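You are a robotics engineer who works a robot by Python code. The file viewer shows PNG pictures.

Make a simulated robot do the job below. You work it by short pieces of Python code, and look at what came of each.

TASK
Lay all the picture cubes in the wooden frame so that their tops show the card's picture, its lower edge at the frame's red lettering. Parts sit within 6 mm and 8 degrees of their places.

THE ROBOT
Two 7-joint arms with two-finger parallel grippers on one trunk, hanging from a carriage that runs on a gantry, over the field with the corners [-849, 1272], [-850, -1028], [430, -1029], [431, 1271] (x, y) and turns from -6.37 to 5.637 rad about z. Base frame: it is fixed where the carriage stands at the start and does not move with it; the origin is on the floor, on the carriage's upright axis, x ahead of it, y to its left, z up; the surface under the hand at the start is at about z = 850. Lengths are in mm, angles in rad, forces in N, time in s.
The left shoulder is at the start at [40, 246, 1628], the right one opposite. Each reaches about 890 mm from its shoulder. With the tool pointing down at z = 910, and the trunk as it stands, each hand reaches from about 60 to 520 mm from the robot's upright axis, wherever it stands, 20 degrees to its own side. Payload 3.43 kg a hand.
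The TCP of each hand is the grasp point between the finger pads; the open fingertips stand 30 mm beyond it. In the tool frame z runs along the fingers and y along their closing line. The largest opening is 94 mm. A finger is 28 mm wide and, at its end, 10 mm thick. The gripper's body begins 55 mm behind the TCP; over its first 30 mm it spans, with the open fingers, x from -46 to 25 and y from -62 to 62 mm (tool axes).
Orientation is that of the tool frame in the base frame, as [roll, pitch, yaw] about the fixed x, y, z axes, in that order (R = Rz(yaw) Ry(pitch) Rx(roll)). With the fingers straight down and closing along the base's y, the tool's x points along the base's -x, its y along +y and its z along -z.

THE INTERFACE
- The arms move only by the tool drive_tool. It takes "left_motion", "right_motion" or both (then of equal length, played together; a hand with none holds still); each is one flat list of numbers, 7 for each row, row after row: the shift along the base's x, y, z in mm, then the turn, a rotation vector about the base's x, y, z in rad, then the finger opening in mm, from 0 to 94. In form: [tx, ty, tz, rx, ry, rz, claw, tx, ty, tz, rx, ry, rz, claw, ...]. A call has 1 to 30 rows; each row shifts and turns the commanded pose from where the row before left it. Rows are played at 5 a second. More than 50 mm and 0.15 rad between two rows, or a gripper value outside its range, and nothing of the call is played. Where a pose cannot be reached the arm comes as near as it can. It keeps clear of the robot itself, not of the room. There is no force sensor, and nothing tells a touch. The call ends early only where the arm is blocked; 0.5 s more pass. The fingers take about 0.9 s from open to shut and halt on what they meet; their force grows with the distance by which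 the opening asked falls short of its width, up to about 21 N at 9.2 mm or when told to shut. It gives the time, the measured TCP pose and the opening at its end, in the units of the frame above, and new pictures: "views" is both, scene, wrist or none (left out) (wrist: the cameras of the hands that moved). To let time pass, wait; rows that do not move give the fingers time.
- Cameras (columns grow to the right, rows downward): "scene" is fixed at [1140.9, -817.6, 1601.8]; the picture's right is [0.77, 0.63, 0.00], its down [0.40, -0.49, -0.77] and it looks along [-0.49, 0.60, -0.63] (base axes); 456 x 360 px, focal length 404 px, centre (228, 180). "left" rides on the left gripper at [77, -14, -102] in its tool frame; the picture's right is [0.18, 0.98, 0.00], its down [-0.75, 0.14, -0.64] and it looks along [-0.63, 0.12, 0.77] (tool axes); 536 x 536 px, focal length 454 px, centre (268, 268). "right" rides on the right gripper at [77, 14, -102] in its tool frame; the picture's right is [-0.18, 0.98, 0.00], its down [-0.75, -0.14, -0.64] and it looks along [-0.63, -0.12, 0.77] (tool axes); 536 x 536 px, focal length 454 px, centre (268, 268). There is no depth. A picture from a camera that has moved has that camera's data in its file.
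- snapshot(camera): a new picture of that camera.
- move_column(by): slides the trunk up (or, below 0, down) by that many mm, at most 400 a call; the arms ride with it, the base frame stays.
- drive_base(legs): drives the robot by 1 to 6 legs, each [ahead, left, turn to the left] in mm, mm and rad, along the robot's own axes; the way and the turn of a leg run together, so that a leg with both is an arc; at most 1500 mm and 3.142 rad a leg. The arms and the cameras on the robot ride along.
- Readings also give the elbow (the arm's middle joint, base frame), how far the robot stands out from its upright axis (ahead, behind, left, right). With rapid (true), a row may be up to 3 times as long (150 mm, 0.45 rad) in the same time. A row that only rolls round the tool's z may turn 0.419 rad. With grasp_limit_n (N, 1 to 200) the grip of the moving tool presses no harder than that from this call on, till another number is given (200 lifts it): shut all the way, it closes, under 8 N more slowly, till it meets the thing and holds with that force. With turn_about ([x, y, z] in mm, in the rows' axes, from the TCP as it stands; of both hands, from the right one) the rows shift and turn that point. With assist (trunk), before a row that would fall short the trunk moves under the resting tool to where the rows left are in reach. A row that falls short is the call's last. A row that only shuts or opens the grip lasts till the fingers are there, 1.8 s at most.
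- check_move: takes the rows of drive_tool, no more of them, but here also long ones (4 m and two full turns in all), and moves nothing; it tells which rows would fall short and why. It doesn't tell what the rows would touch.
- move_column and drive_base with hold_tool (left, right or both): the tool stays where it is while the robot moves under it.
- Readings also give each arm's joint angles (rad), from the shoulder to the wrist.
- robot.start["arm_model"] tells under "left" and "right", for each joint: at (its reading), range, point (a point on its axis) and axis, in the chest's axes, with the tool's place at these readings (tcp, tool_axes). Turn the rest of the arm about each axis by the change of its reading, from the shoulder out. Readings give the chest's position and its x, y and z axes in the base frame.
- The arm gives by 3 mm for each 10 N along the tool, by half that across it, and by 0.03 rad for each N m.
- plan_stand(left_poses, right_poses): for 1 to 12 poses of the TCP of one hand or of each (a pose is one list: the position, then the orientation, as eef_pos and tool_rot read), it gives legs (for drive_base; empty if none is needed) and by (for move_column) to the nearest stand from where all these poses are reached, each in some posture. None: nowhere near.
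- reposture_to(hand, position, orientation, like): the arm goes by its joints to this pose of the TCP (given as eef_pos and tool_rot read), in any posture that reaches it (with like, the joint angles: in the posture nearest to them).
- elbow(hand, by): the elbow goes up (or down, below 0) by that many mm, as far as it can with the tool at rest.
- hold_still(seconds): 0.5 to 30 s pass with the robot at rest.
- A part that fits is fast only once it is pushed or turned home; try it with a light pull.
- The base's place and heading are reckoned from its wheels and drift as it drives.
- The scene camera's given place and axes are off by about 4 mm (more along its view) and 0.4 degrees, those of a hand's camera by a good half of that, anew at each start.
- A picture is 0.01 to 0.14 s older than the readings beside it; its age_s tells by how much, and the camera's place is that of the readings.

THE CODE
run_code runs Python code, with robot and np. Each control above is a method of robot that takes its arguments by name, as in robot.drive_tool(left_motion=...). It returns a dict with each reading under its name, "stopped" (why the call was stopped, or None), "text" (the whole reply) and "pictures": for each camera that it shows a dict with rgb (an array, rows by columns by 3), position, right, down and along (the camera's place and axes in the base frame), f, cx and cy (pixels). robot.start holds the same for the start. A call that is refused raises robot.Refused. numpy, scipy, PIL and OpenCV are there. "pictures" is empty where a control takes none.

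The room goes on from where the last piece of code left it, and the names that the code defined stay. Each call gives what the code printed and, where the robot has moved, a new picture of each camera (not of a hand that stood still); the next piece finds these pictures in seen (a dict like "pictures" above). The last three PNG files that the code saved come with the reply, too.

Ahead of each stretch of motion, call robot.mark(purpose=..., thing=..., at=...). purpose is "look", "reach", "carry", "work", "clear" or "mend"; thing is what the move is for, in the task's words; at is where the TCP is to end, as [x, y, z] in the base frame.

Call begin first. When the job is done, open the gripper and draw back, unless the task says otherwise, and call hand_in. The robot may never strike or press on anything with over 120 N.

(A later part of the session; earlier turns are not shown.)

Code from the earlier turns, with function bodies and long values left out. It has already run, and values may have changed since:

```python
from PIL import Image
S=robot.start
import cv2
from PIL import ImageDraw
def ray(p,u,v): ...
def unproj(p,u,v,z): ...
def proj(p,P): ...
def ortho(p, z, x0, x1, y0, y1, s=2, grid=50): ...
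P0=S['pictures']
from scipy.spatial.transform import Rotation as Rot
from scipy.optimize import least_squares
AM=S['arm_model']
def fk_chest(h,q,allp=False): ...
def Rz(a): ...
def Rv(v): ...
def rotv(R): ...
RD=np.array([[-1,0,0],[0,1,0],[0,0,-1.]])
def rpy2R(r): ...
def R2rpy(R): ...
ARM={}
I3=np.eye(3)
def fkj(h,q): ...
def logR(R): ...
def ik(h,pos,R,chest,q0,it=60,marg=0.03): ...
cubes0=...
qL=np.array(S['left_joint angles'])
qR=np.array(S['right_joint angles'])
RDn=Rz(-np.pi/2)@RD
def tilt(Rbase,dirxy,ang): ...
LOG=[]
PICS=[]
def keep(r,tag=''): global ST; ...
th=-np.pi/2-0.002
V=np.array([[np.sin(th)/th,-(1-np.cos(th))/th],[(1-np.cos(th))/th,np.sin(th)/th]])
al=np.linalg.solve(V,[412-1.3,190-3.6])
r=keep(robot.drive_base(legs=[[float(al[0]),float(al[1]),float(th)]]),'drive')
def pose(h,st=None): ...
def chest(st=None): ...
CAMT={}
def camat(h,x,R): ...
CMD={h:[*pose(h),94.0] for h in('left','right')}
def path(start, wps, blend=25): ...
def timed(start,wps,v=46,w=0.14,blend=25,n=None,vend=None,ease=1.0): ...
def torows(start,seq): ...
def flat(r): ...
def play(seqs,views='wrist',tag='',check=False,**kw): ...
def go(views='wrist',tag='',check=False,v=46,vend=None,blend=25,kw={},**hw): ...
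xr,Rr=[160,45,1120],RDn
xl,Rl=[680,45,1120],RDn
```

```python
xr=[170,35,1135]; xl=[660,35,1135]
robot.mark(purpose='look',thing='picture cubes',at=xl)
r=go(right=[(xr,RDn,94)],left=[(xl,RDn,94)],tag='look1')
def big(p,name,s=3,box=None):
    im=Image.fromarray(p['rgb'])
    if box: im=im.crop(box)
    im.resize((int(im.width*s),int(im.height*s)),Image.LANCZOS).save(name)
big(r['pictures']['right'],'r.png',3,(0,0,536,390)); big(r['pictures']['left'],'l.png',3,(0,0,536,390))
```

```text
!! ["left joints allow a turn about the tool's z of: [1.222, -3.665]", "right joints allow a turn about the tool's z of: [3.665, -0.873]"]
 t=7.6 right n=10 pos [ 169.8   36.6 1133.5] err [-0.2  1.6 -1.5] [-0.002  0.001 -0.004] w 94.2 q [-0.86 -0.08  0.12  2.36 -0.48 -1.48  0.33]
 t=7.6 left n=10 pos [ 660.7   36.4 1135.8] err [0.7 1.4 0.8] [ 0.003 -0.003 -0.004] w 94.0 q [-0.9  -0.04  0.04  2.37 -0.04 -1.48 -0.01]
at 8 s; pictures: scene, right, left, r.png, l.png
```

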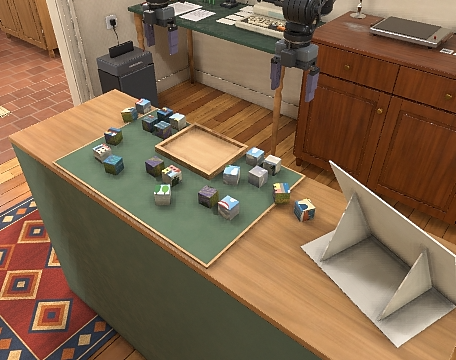

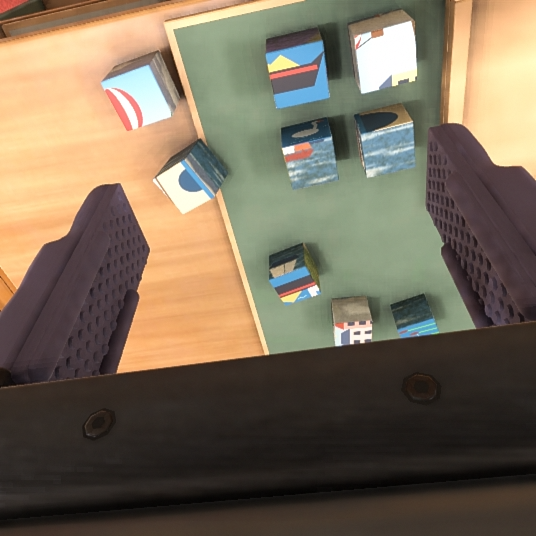

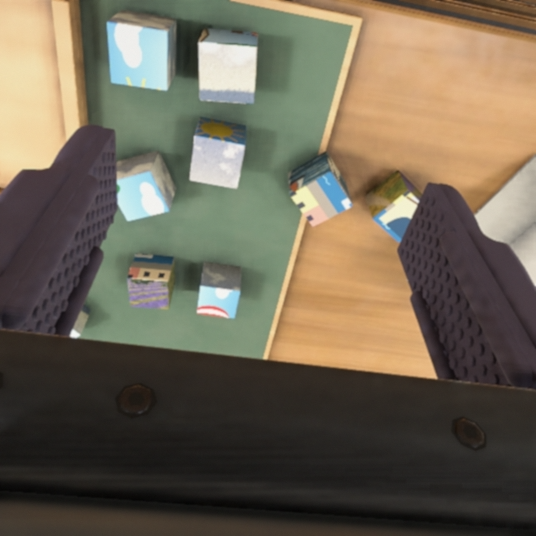

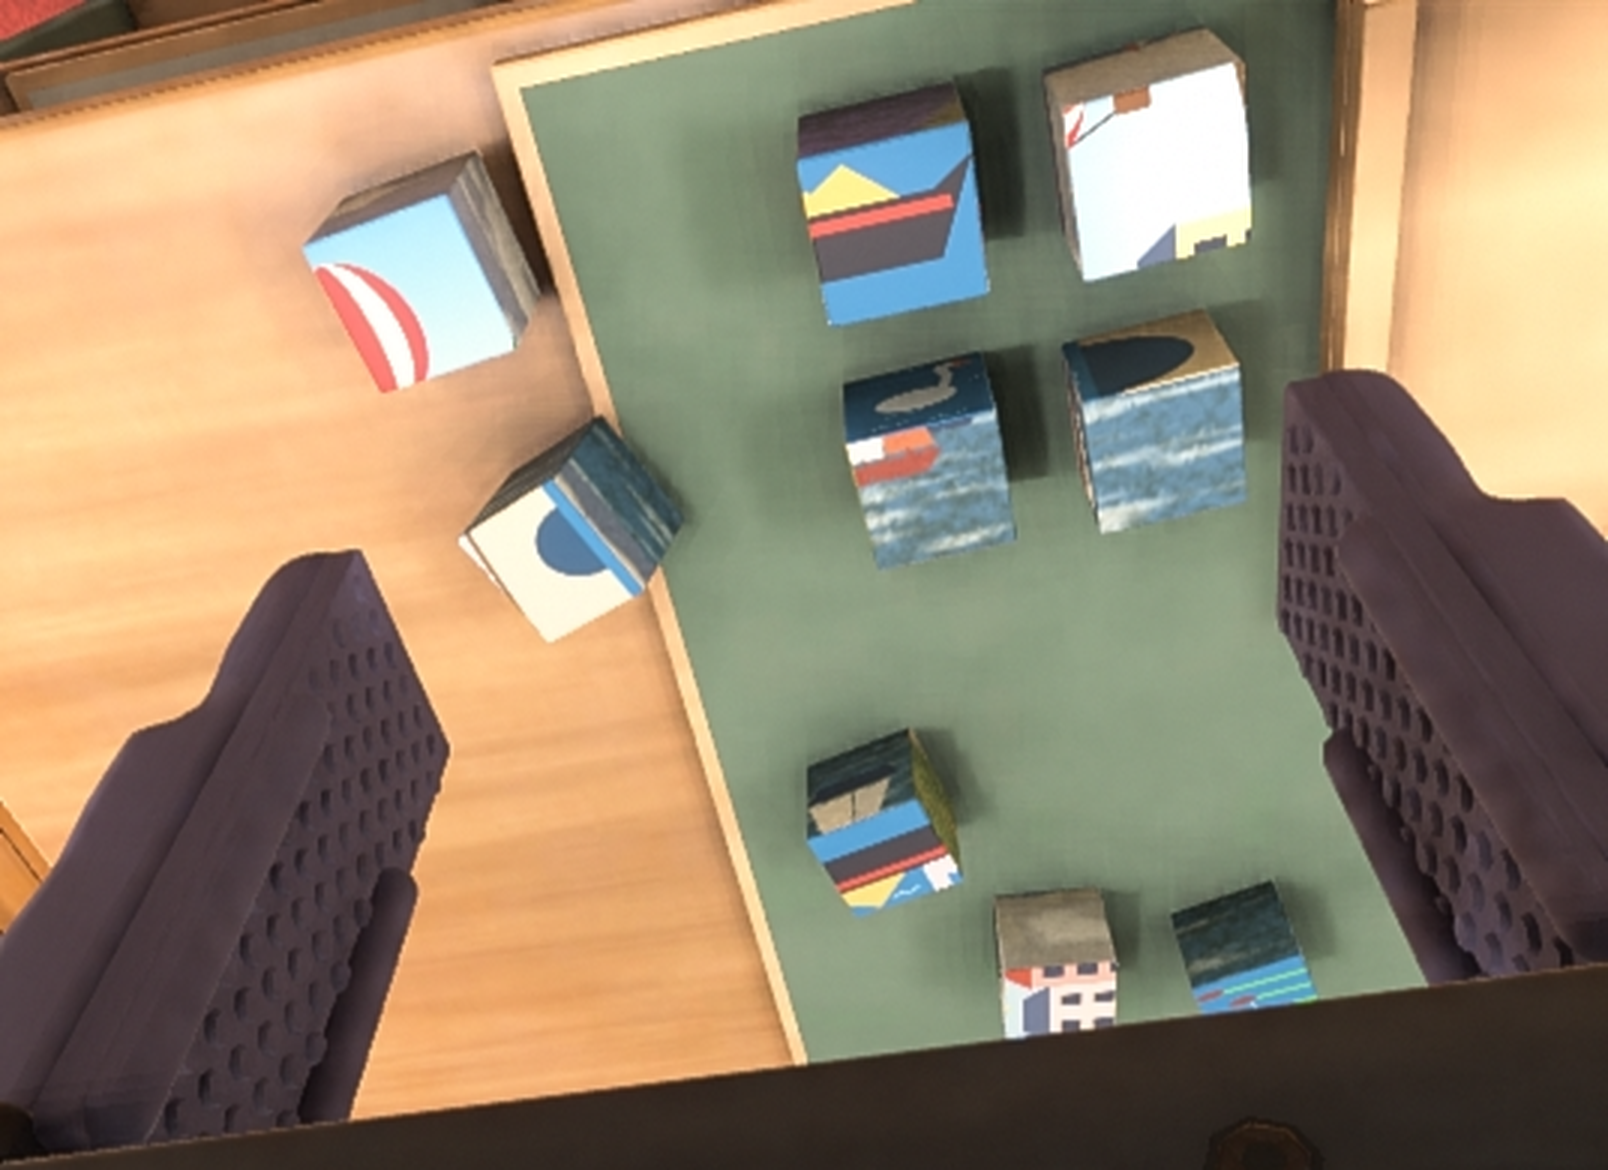

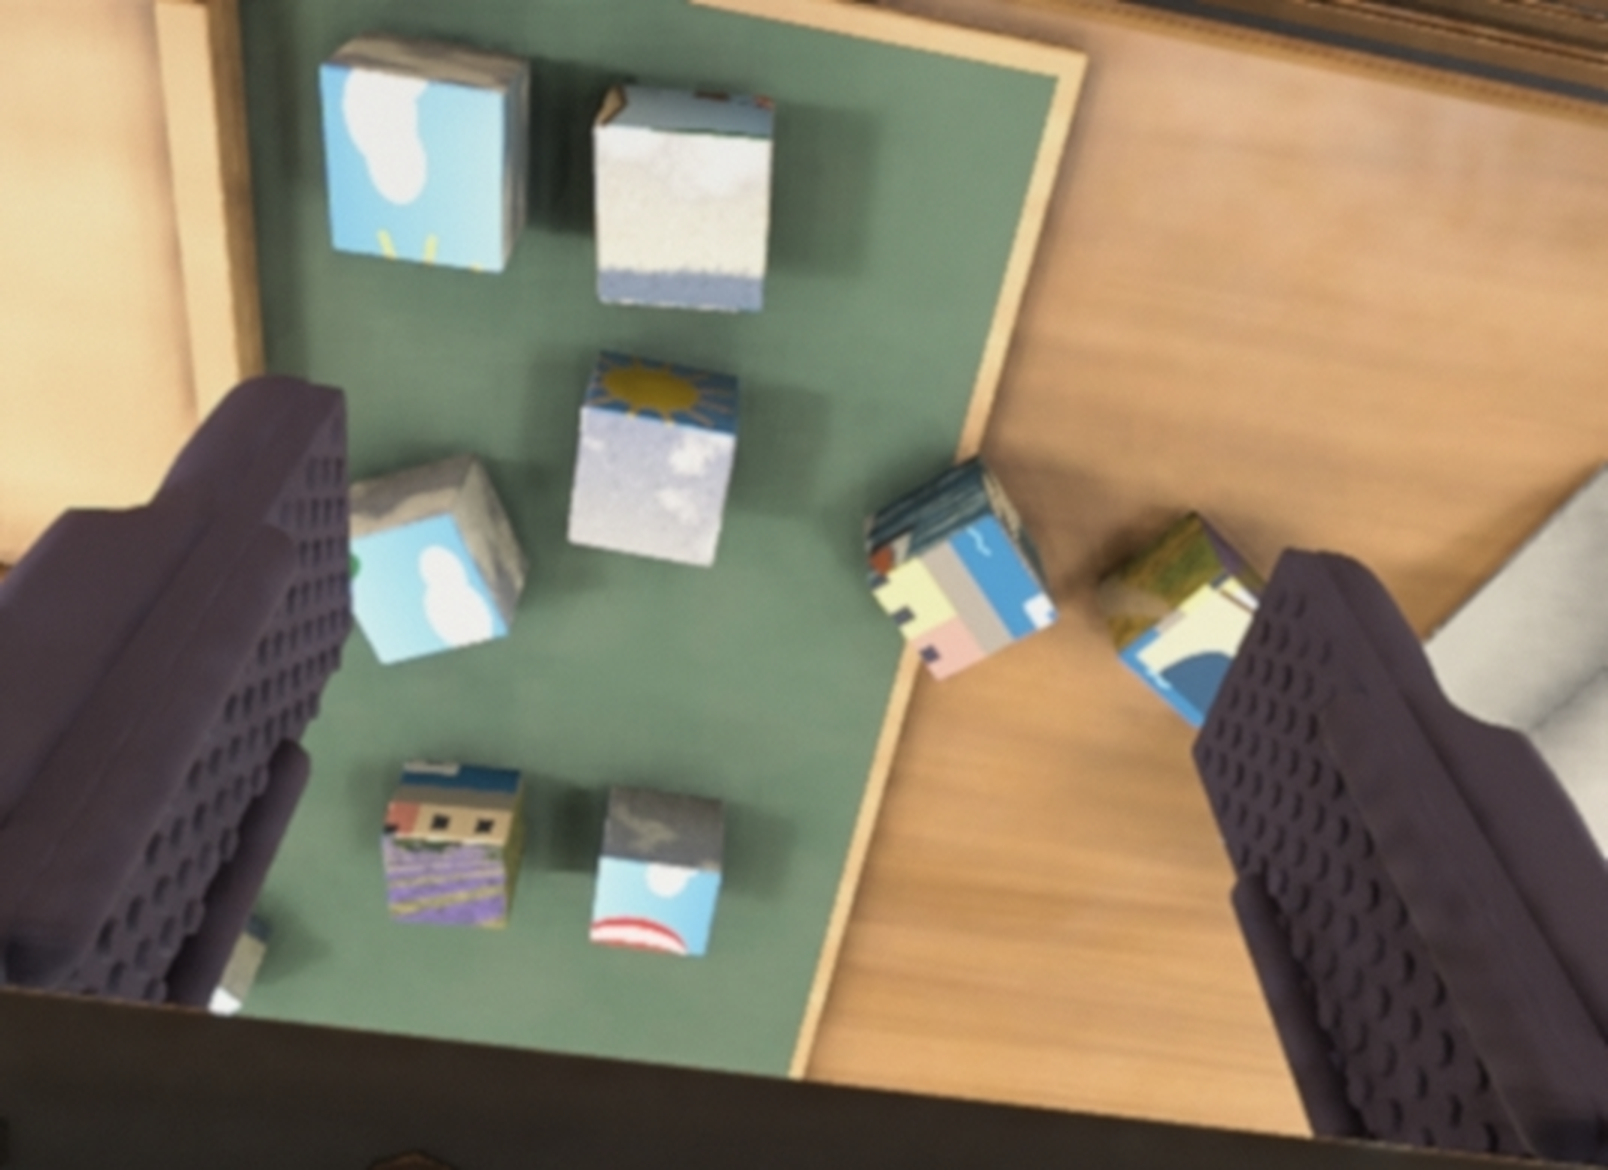

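```python
def toolR(yaw,tiltf=0):
    # yaw: heading of the tool's -x (0 = +x); tiltf: lean of the fingers toward that heading
    return Rz(yaw)@Rv([0,-tiltf,0])@RD
Cc=np.array([1041,-140,975.]); lat=np.array([0.943,-0.333,0]); upc=np.array([-0.333*0.515,-0.943*0.515,0.857])
corn=[Cc+a*148*lat+b*143*upc for a,b in[(-1,-1),(1,-1),(1,1),(-1,1)]]
for x,yaw,tf in[([985,90,1165],-1.38,0.45),([965,70,1165],-1.25,0.45),([1000,60,1150],-1.4,0.45)]:
    R=toolR(yaw,tf); c=camat('left',x,R); print(c['position'].round(),proj(c,corn).round().tolist(),proj(c,[808,-102,870]).round(),ik('left',x,R,chest(),ST['left_joint angles']))
for x in([400,30,1120],[410,40,1135]):
    c=camat('right',x,RDn); print(proj(c,[[305,50,875],[535,50,875],[535,-150,875],[305,-150,875],[370,-217,890],[440,-217,890],[482,-288,890]]).round().tolist(),ik('right',x,RDn,chest(),ST['right_joint angles']))
```

```text
[ 951.  198. 1223.] [[174.0, -86.0], [409.0, 118.0], [305.0, 354.0], [22.0, 268.0]] [  7. -34.] (array([ 0.3663602 , -0.12006756,  1.83743077,  1.99026451,  0.49570214,
       -1.84086615, -2.12577053]), np.float64(7.451049351000645e-07), np.float64(3.6102145870326542e-09), np.float64(0.16626384837392338))
[ 917.  173. 1223.] [[192.0, -119.0], [399.0, 122.0], [284.0, 351.0], [2.0, 247.0]] [ -3. -88.] (array([ 0.39018449, -0.21516052,  1.77726822,  2.0642241 ,  0.63064673,
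       -1.756462  , -2.08177765]), np.float64(7.68310663798105e-07), np.float64(4.2696933438048476e-09), np.float64(0.18626947547743086))
[ 968.  169. 1208.] [[157.0, -126.0], [421.0, 104.0], [310.0, 361.0], [-7.0, 270.0]] [-22. -61.] (array([ 0.38476327, -0.10006616,  1.7830401 ,  1.9090598 ,  0.49866209,
       -1.77028526, -2.10257853]), np.float64(6.197278547711816e-07), np.float64(3.333489354792575e-09), np.float64(0.23684474280820256))
[[125.0, 32.0], [470.0, -42.0], [449.0, 219.0], [204.0, 256.0], [282.0, 306.0], [351.0, 297.0], [394.0, 339.0]] (array([-0.23188756,  0.30207446, -0.97301111,  2.05316018, -0.25322927,
       -1.67875659,  1.24458986]), np.float64(6.875738410452532e-07), np.float64(3.2514436434905274e-09), np.float64(0.3283734129109577))
[[123.0, 45.0], [446.0, -23.0], [433.0, 221.0], [199.0, 255.0], [274.0, 304.0], [340.0, 295.0], [383.0, 335.0]] (array([-0.21752914,  0.29457089, -1.02312901,  2.08283623, -0.24146554,
       -1.72460844,  1.2770089 ]), np.float64(6.945102319726666e-07), np.float64(2.9991204653306206e-09), np.float64(0.28252156223742175))
at 8 s; pictures: none, as the robot has not moved
```

```python
corn=[Cc+a*138*lat+b*128*upc for a,b in[(-1,-1),(1,-1),(1,1),(-1,1)]]
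tg=np.array([[150,20],[440,60],[395,320],[135,280]])
def f(p):
    R=Rv(p[3:])@toolR(-1.5,0.4); c=camat('left',p[:3],R)
    return np.r_[(proj(c,corn)-tg).ravel(),0.1*(p[:3]-[950,100,1170])]
s=least_squares(f,[1000,150,1200,0,0,0]); xc=s.x[:3]; Rc_=Rv(s.x[3:])@toolR(-1.5,0.4)
c=camat('left',xc,Rc_); print(xc,Rc_.round(2),c['position'],proj(c,corn).round(),ik('left',xc,Rc_,chest(),ST['left_joint angles']))
xr=[425,55,1150]
print(proj(camat('right',xr,RDn),[[305,50,875],[535,50,875],[535,-150,875],[305,-150,875],[370,-217,890],[440,-217,890],[482,-288,890]]).round().tolist())
go(left=[(xc,Rc_,94)],right=[(xr,RDn,94)],check=True)
```

```text
[1103.41677029  121.2218598  1176.01430225] [[ 0.34  0.92 -0.18]
 [ 0.81 -0.39 -0.44]
 [-0.47  0.01 -0.88]] [1135.88883549  232.76058688 1229.28903681] [[154.  18.]
 [440.  61.]
 [396. 315.]
 [132. 286.]] (array([ 0.23711873,  0.293708  ,  1.85633115,  1.50212018,  0.21564161,
       -1.97713   , -2.40363433]), np.float64(12.564905173319909), np.float64(0.045322411856354876), np.float64(0.030000000000000027))
[[117.0, 64.0], [417.0, 2.0], [412.0, 227.0], [191.0, 260.0], [263.0, 306.0], [326.0, 298.0], [368.0, 336.0]]
11 rows: left hand would fall short: row 2, 3, 4, 5, 6, 7, 8, 9, 10, 11 (row 2: the arm would meet the robot's body; short by 11.0 mm and 0.017 rad; another posture of the arm reaches the last pose; with assist the robot looks for a place from which the rows are in reach)
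at 8 s; pictures: scene
```

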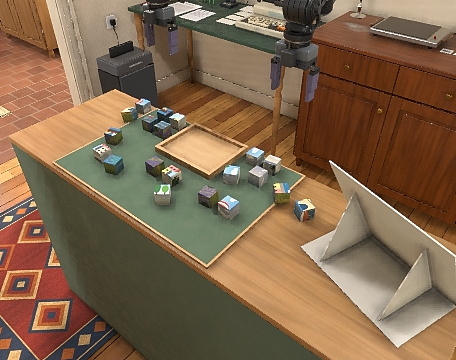

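```python
def aim(h,C,T,px,yaw):
    # tool pose with camera at C, T seen at pixel px, roll near the heading yaw
    def f(p):
        R=Rv(p)@toolR(yaw,0.3); x=np.array(C)-R@CAMT[h][0]; c=camat(h,x,R)
        return np.r_[proj(c,T)-px,300*R[2,1]]
    s=least_squares(f,[0,0,0]); R=Rv(s.x)@toolR(yaw,0.3); return np.array(C)-R@CAMT[h][0],R
cands=[]
for C in([880,150,1280],[930,150,1280],[980,160,1260],[840,130,1280],[900,120,1320]):
    x,R=aim('left',C,Cc,[275,165],-1.2); c=camat('left',x,R)
    print(C,x.round(),R[:,2].round(2),proj(c,corn).round().tolist())
    r=go(left=[(x,R,94)],check=True); cands.append((x,R))
```

```text
[880, 150, 1280] [ 931.   55. 1211.] [ 0.13 -0.33 -0.94] [[241.0, -68.0], [394.0, 140.0], [299.0, 331.0], [79.0, 206.0]]
8 rows: left hand would fall short: row 4, 5, 6, 7, 8 (row 4: the arm would meet the robot's body; short by 37.0 mm and 0.07 rad; another posture of the arm reaches the last pose; with assist the robot looks for a place from which the rows are in reach)
[930, 150, 1280] [ 966.   51. 1208.] [ 0.07 -0.31 -0.95] [[213.0, -66.0], [408.0, 129.0], [321.0, 338.0], [69.0, 221.0]]
8 rows: every row is in reach
[980, 160, 1260] [1000.   54. 1191.] [ 0.02 -0.34 -0.94] [[183.0, -64.0], [425.0, 107.0], [345.0, 339.0], [65.0, 246.0]]
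9 rows: left hand would fall short: row 4, 5 (row 4: the arm would meet the robot's body; short by 20.0 mm and 0.017 rad; another posture of the arm reaches the last pose; with assist the robot looks for a place from which the rows are in reach)
[840, 130, 1280] [ 903.   42. 1212.] [ 0.17 -0.31 -0.93] [[266.0, -70.0], [382.0, 150.0], [281.0, 330.0], [86.0, 192.0]]
7 rows: left hand would fall short: row 3, 4, 5, 6, 7 (row 3: the arm would meet the robot's body; short by 4.0 mm and 0.017 rad; another posture of the arm reaches the last pose; with assist the robot looks for a place from which the rows are in reach)
[900, 120, 1320] [ 945.   32. 1239.] [ 0.08 -0.22 -0.97] [[236.0, -55.0], [392.0, 148.0], [306.0, 339.0], [79.0, 193.0]]
8 rows: every row is in reach
at 8 s; pictures: scene
```

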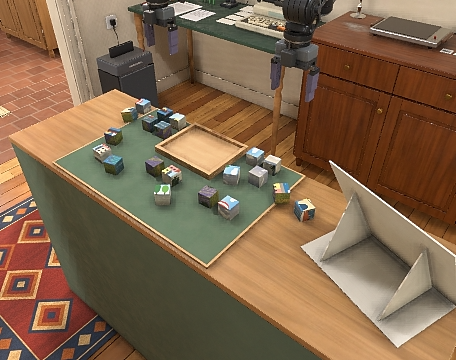

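```python
def aim2(h,C,pts,tg,R0):
    def f(p):
        R=Rv(p)@R0; x=np.array(C)-R@CAMT[h][0]; c=camat(h,x,R)
        return (proj(c,pts)-tg).ravel()
    s=least_squares(f,[0,0,0]); R=Rv(s.x)@R0; return np.array(C)-R@CAMT[h][0],R
cands=[]
tg=np.array([[150,20],[440,60],[395,320],[135,280]])
for C in([960,150,1320],[1000,160,1290],[940,130,1360],[1030,150,1300]):
    x,R=aim2('left',C,corn,tg,toolR(-1.4,0.3)); c=camat('left',x,R)
    print(C,x.round(),R[:,2].round(2),R[:,0].round(2),proj(c,corn).round().tolist())
    r=go(left=[(x,R,94)],check=True); r=go(left=[([830,-20,1190],Rv(0.45*logR(R@RDn.T))@RDn,94,120),(x,R,94)],check=True); cands.append((x,R))
```

```text
[960, 150, 1320] [ 972.   53. 1237.] [ 0.15 -0.21 -0.97] [ 0.2   0.96 -0.18] [[165.0, 6.0], [411.0, 81.0], [411.0, 306.0], [139.0, 282.0]]
9 rows: every row is in reach
9 rows: every row is in reach
[1000, 160, 1290] [1001.   58. 1213.] [ 0.08 -0.27 -0.96] [ 0.25  0.94 -0.24] [[157.0, 1.0], [426.0, 71.0], [414.0, 316.0], [127.0, 293.0]]
9 rows: every row is in reach
9 rows: every row is in reach
[940, 130, 1360] [ 956.   40. 1270.] [ 0.18 -0.13 -0.98] [ 0.19  0.98 -0.09] [[170.0, 15.0], [399.0, 89.0], [409.0, 298.0], [147.0, 268.0]]
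9 rows: every row is in reach
9 rows: every row is in reach
[1030, 150, 1300] [1023.   51. 1220.] [ 0.02 -0.24 -0.97] [ 0.28  0.93 -0.23] [[156.0, 5.0], [429.0, 69.0], [417.0, 317.0], [122.0, 289.0]]
10 rows: every row is in reach
10 rows: every row is in reach
at 8 s; pictures: scene
```

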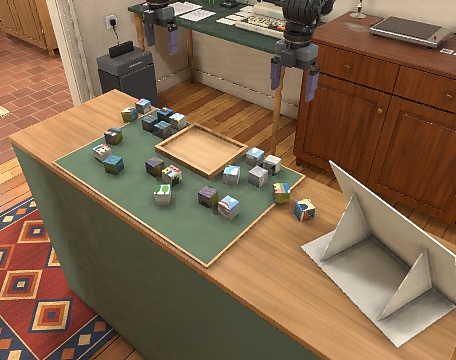

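```python
xc,Rc_=cands[1]; xr=[425,55,1150]
print(go(right=[(xr,RDn,94)],left=[(xc,Rc_,94)],check=True)['text'])
robot.mark(purpose='look',thing="card's picture and frame's red lettering",at=[float(v) for v in xc])
r=go(left=[(xc,Rc_,94)],right=[(xr,RDn,94)],tag='card')
big(r['pictures']['right'],'r.png',3,(0,0,536,390)); big(r['pictures']['left'],'l.png',3,(0,0,536,390))
```

```text
9 rows: every row is in reach
every row is in reach
  !! ["left joints allow a turn about the tool's z of: [0.698, -1.222]", "right joints allow a turn about the tool's z of: [2.269, -1.047]"]
 t=11.2 left n=9 pos [1004.4   57.3 1212.6] err [ 3.1 -1.  -0. ] [-0.002  0.003 -0.002] w 94.0 q [-0.15 -0.    1.17  2.03  1.06 -1.98 -2.38]
 t=11.2 right n=9 pos [ 425.5   54.3 1152.4] err [ 0.5 -0.7  2.4] [-0.002  0.003 -0.004] w 94.2 q [-0.27  0.21 -0.97  2.1  -0.51 -1.8   1.48]
at 11 s; pictures: scene, right, left, r.png, l.png
```

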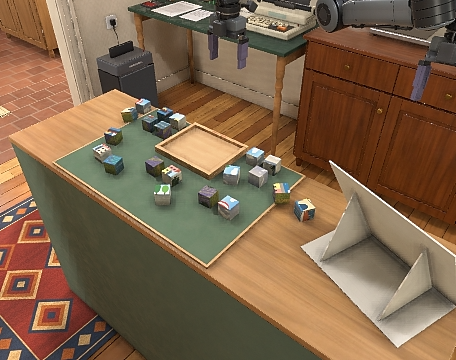

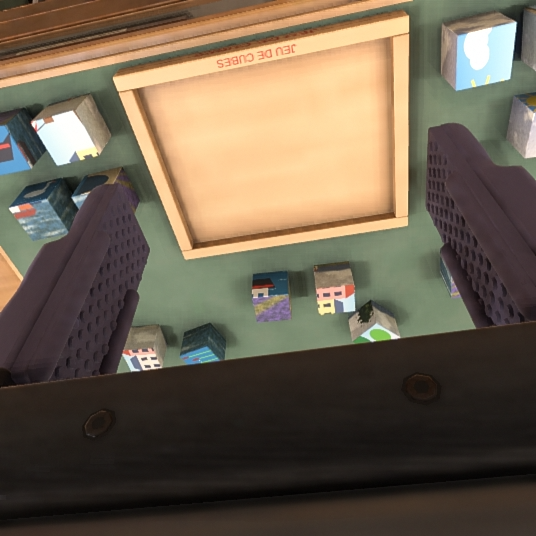

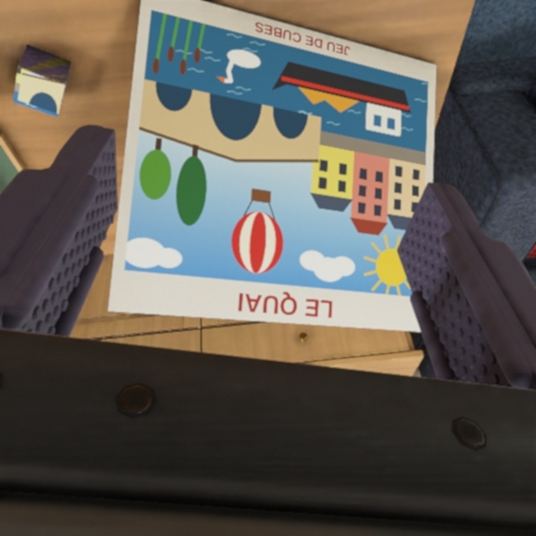

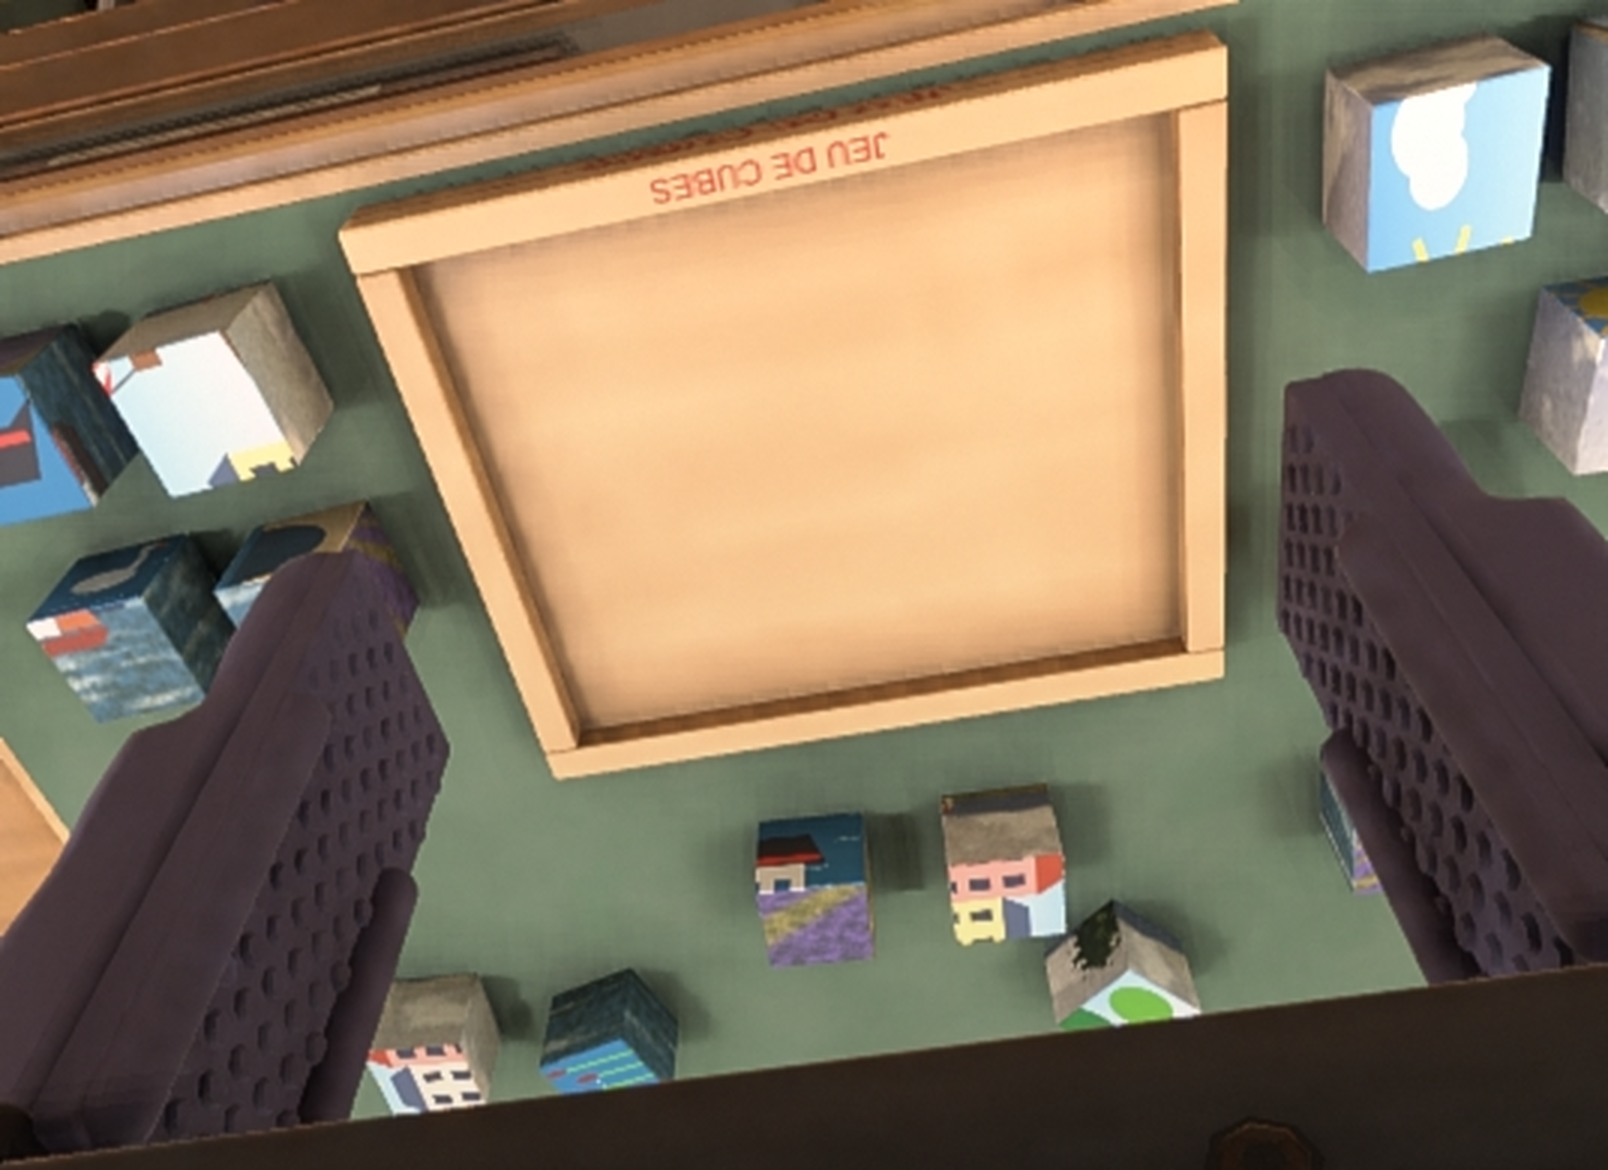

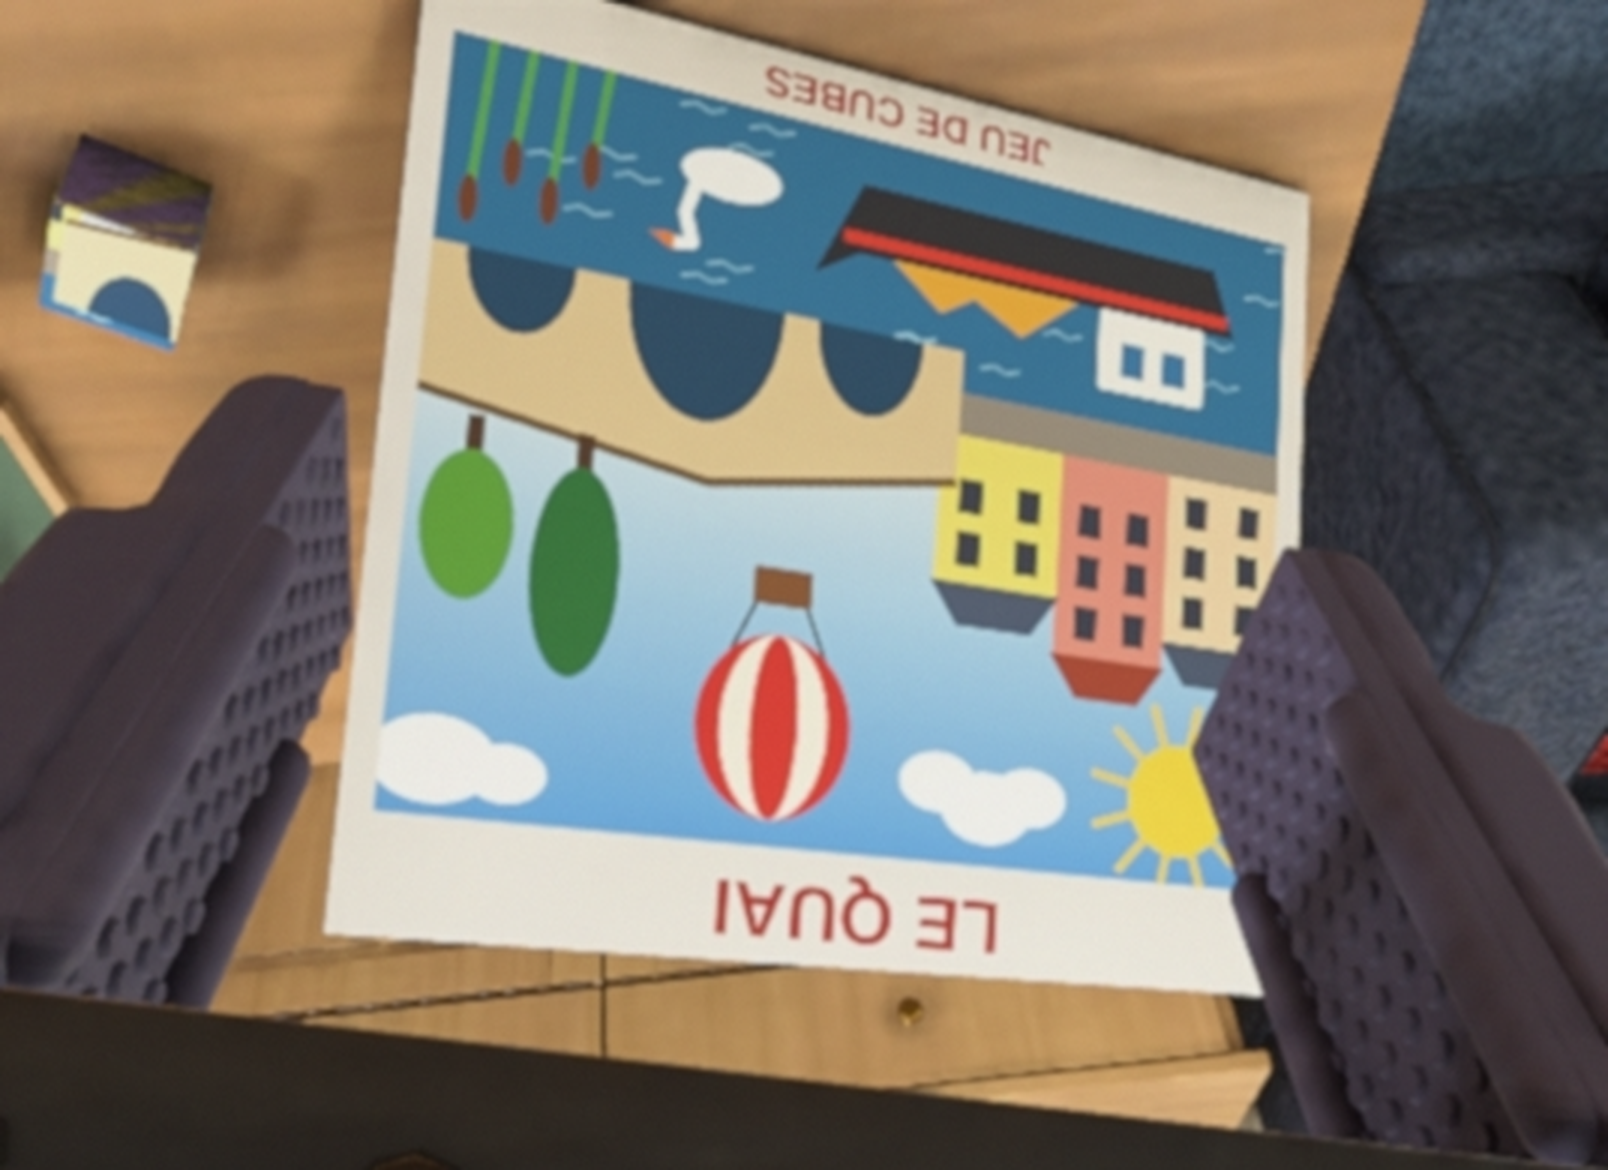

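```python
def getp(tag,cam): return [p for p in PICS if p['tag']==tag and p['cam']==cam][-1]
pc=getp('card','left')
src=np.float32([[1264,891],[374,809],[456,31],[1285,246]])/3-0.5
TS=200
H=cv2.getPerspectiveTransform(src,np.float32([[0,0],[5*TS,0],[5*TS,4*TS],[0,4*TS]])-0.5)
CARD=cv2.warpPerspective(pc['rgb'],H,(5*TS,4*TS),flags=cv2.INTER_CUBIC)
im=Image.fromarray(CARD); d=ImageDraw.Draw(im)
for i in range(1,5): d.line([(i*TS,0),(i*TS,4*TS)],fill='black')
for i in range(1,4): d.line([(0,i*TS),(5*TS,i*TS)],fill='black')
im.save('card.png')
pr=getp('card','right')
ortho(pr,875,280,560,-170,70,s=5,grid=20).save('fr.png')
a=ortho(getp('look1','right'),890,20,320,-320,60,s=2.5); b=ortho(getp('look1','left'),890,530,850,-320,60,s=2.5)
c=Image.new('RGB',(a.width+b.width,a.height)); c.paste(a,(0,0)); c.paste(b,(a.width,0)); c.save('tops.png')
```

```text
at 11 s; pictures: card.png, fr.png, tops.png
```

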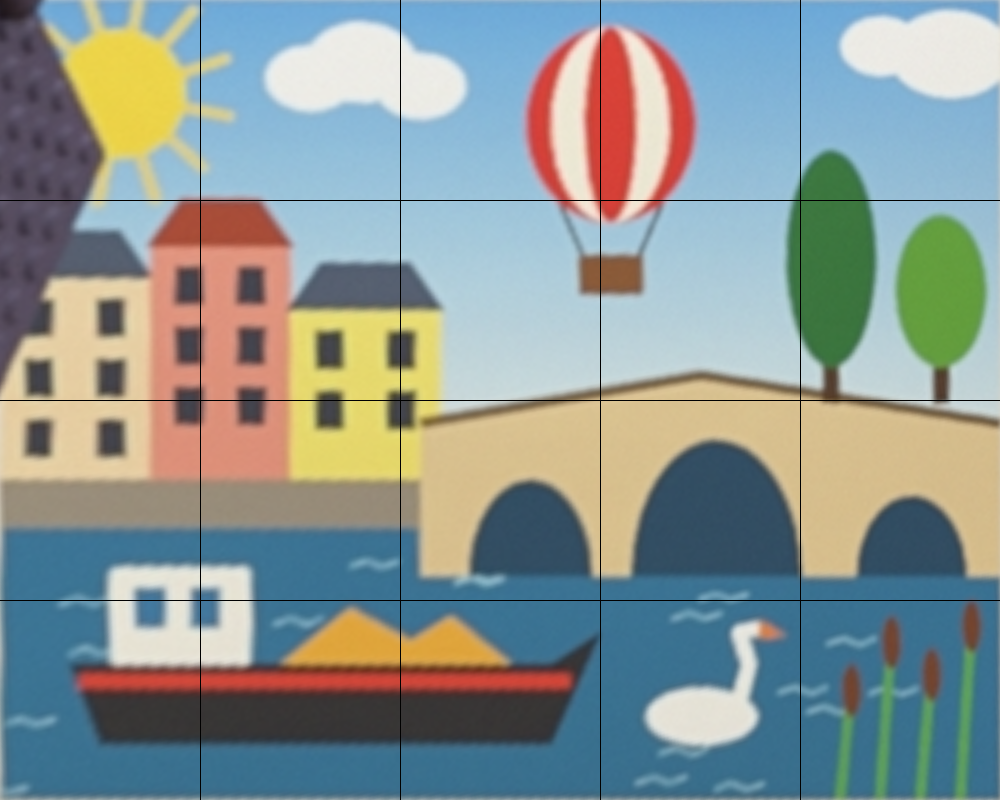

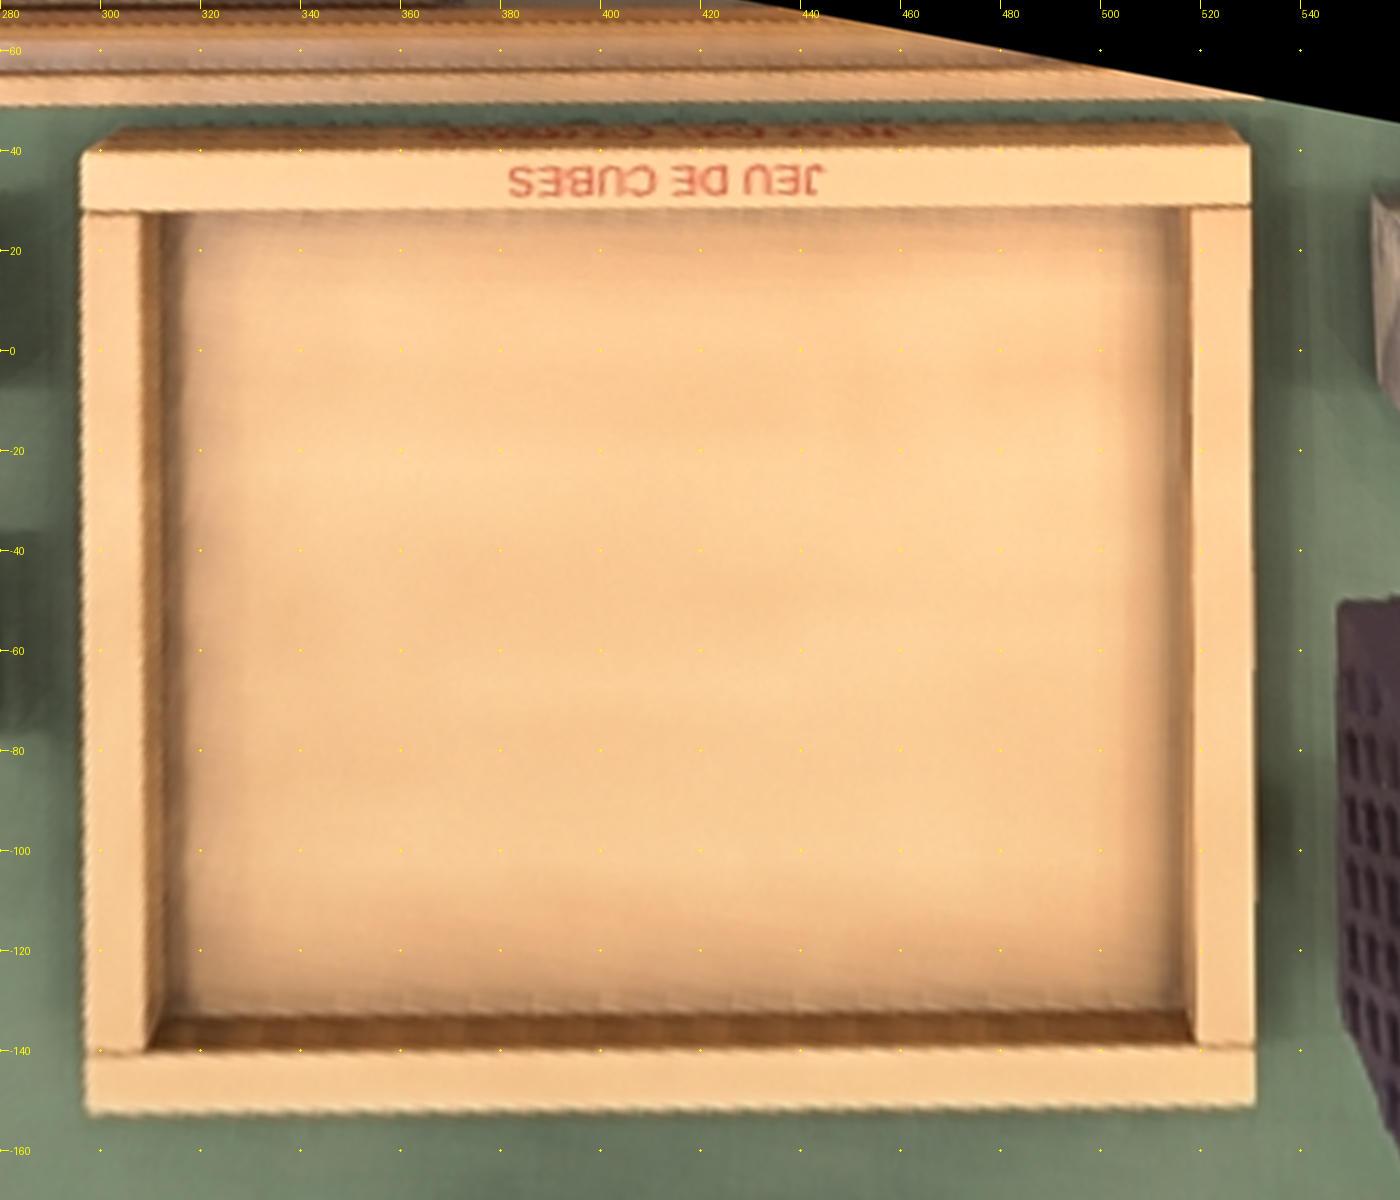

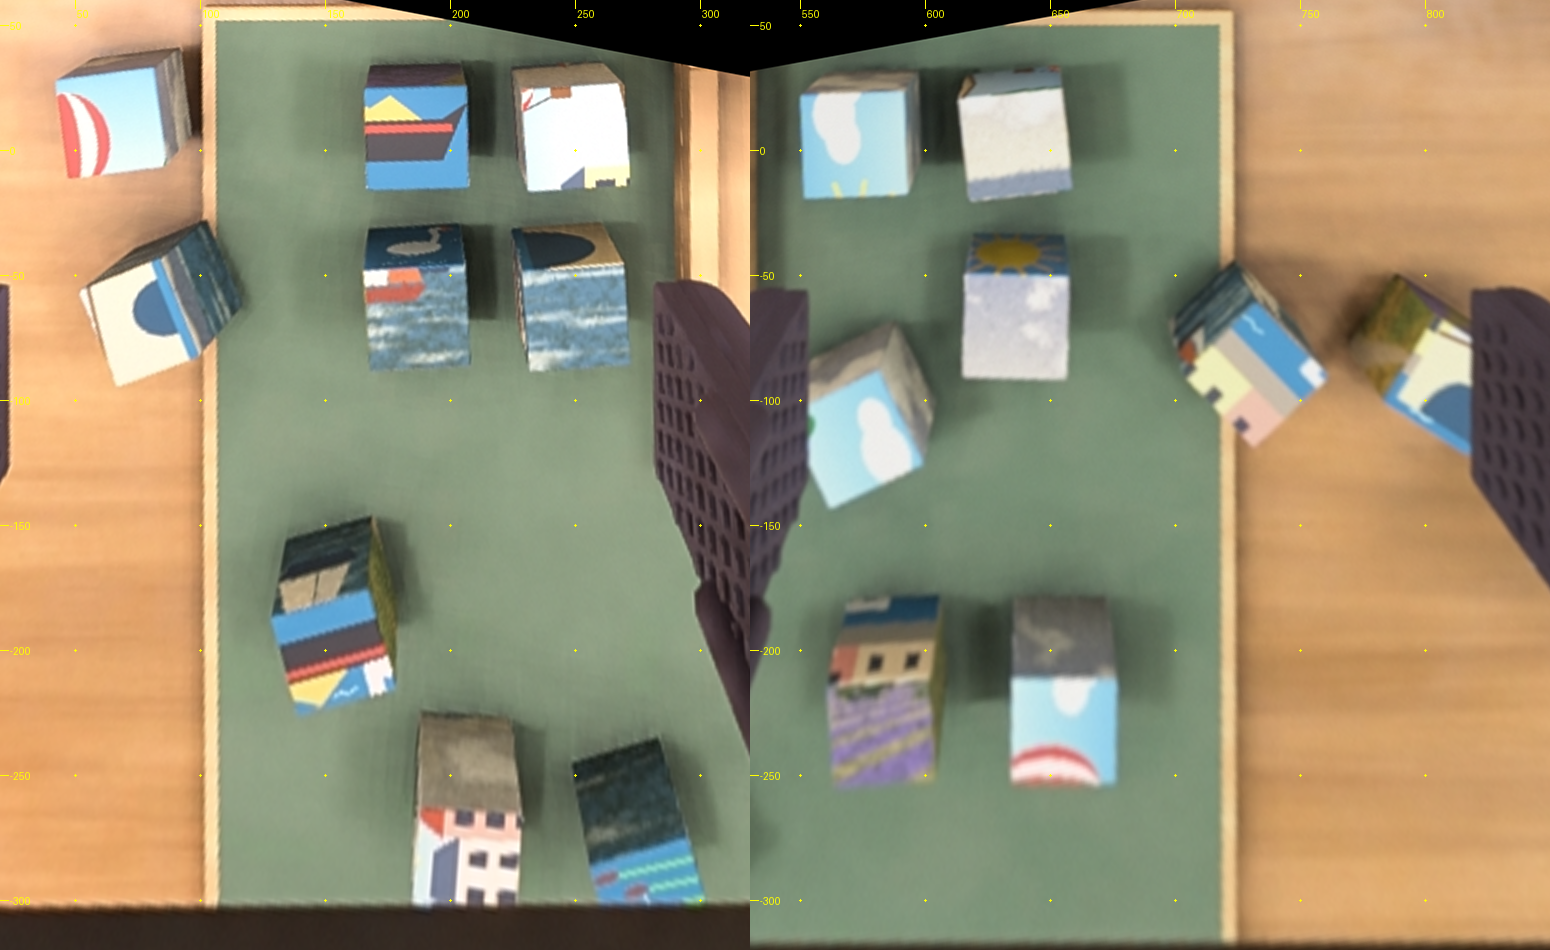

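```python
def tri(obs):
    A=np.zeros((3,3)); b=np.zeros(3)
    for p,u,v in obs:
        d=ray(p,u,v); M=np.eye(3)-np.outer(d,d); A+=M; b+=M@p['position']
    X=np.linalg.solve(A,b); return X.round(1),[ (proj(p,X)-[u,v]).round(1).tolist() for p,u,v in obs]
r1=getp('look1','right'); r2=getp('card','right'); l1=getp('look1','left'); l2=getp('card','left')
print(tri([(r1,1083/3,281/3),(r2,172/3,497/3)]),tri([(r1,1235/3,63/3),(r2,215/3,330/3)]),tri([(r1,1211/3,29/3),(r2,272/3,283/3)]))
print(tri([(r1,879/3,570/3),(r2,99/3,720/3)]),tri([(r1,982/3,352/3),(r2,189/3,535/3)]))
print(tri([(l1,335/3,250/3),(r2,1368/3,271/3)]),tri([(l1,501/3,269/3),(r2,1532/3,236/3)]),tri([(l1,506/3,88/3),(r2,1549/3,68/3)]))
for c in l1,r1,r2,l2:
    h=c['cam']; x,R=pose(h,c['st']); Rc=np.array([c['right'],c['down'],c['along']]).T
    print(h,(R.T@(c['position']-x)).round(1),logR(R.T@Rc@CAMT[h][1].T).round(4))
s0=P0['scene']; s1=getp('drive','scene')
a=Image.fromarray(s0['rgb']).crop((85,0,175,135)).resize((720,1080),Image.LANCZOS)
b=Image.fromarray(s1['rgb']).crop((85,0,175,135)).resize((720,1080),Image.LANCZOS)
c=Image.new('RGB',(1440,1080)); c.paste(a,(0,0)); c.paste(b,(720,0)); c.save('hand.png')
```

```text
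(array([229.6, -13.8, 898.6]), [[0.2, 1.3], [-0.4, -1.1]]) (array([264.9,  29. , 900.8]), [[0.1, 0.6], [-0.2, -0.6]]) (array([268.1,  27.9, 863.4]), [[0.1, 1.0], [-0.4, -0.9]])
(array([168.5, -83.5, 898.6]), [[0.1, 0.4], [-0.1, -0.4]]) (array([205.7, -42.9, 860.5]), [[0.2, 1.3], [-0.4, -1.1]])
(array([557.2, -10.3, 908.6]), [[0.4, -3.2], [-0.0, 3.1]]) (array([595.7,  -8.3, 908.8]), [[0.3, -2.3], [-0.1, 2.3]]) (array([594.8,  29.8, 906.5]), [[0.2, -1.2], [-0.1, 1.2]])
left [  74.5  -15.  -103.4] [-0.0007  0.0021  0.0021]
right [  76.7   14.5 -102. ] [-0.0003  0.0004 -0.0009]
right [  77.4   16.1 -100.6] [ 0.0001 -0.0004 -0.0027]
left [  77.8  -16.4 -103.2] [-0.001   0.0009  0.0033]
at 11 s; pictures: hand.png
```

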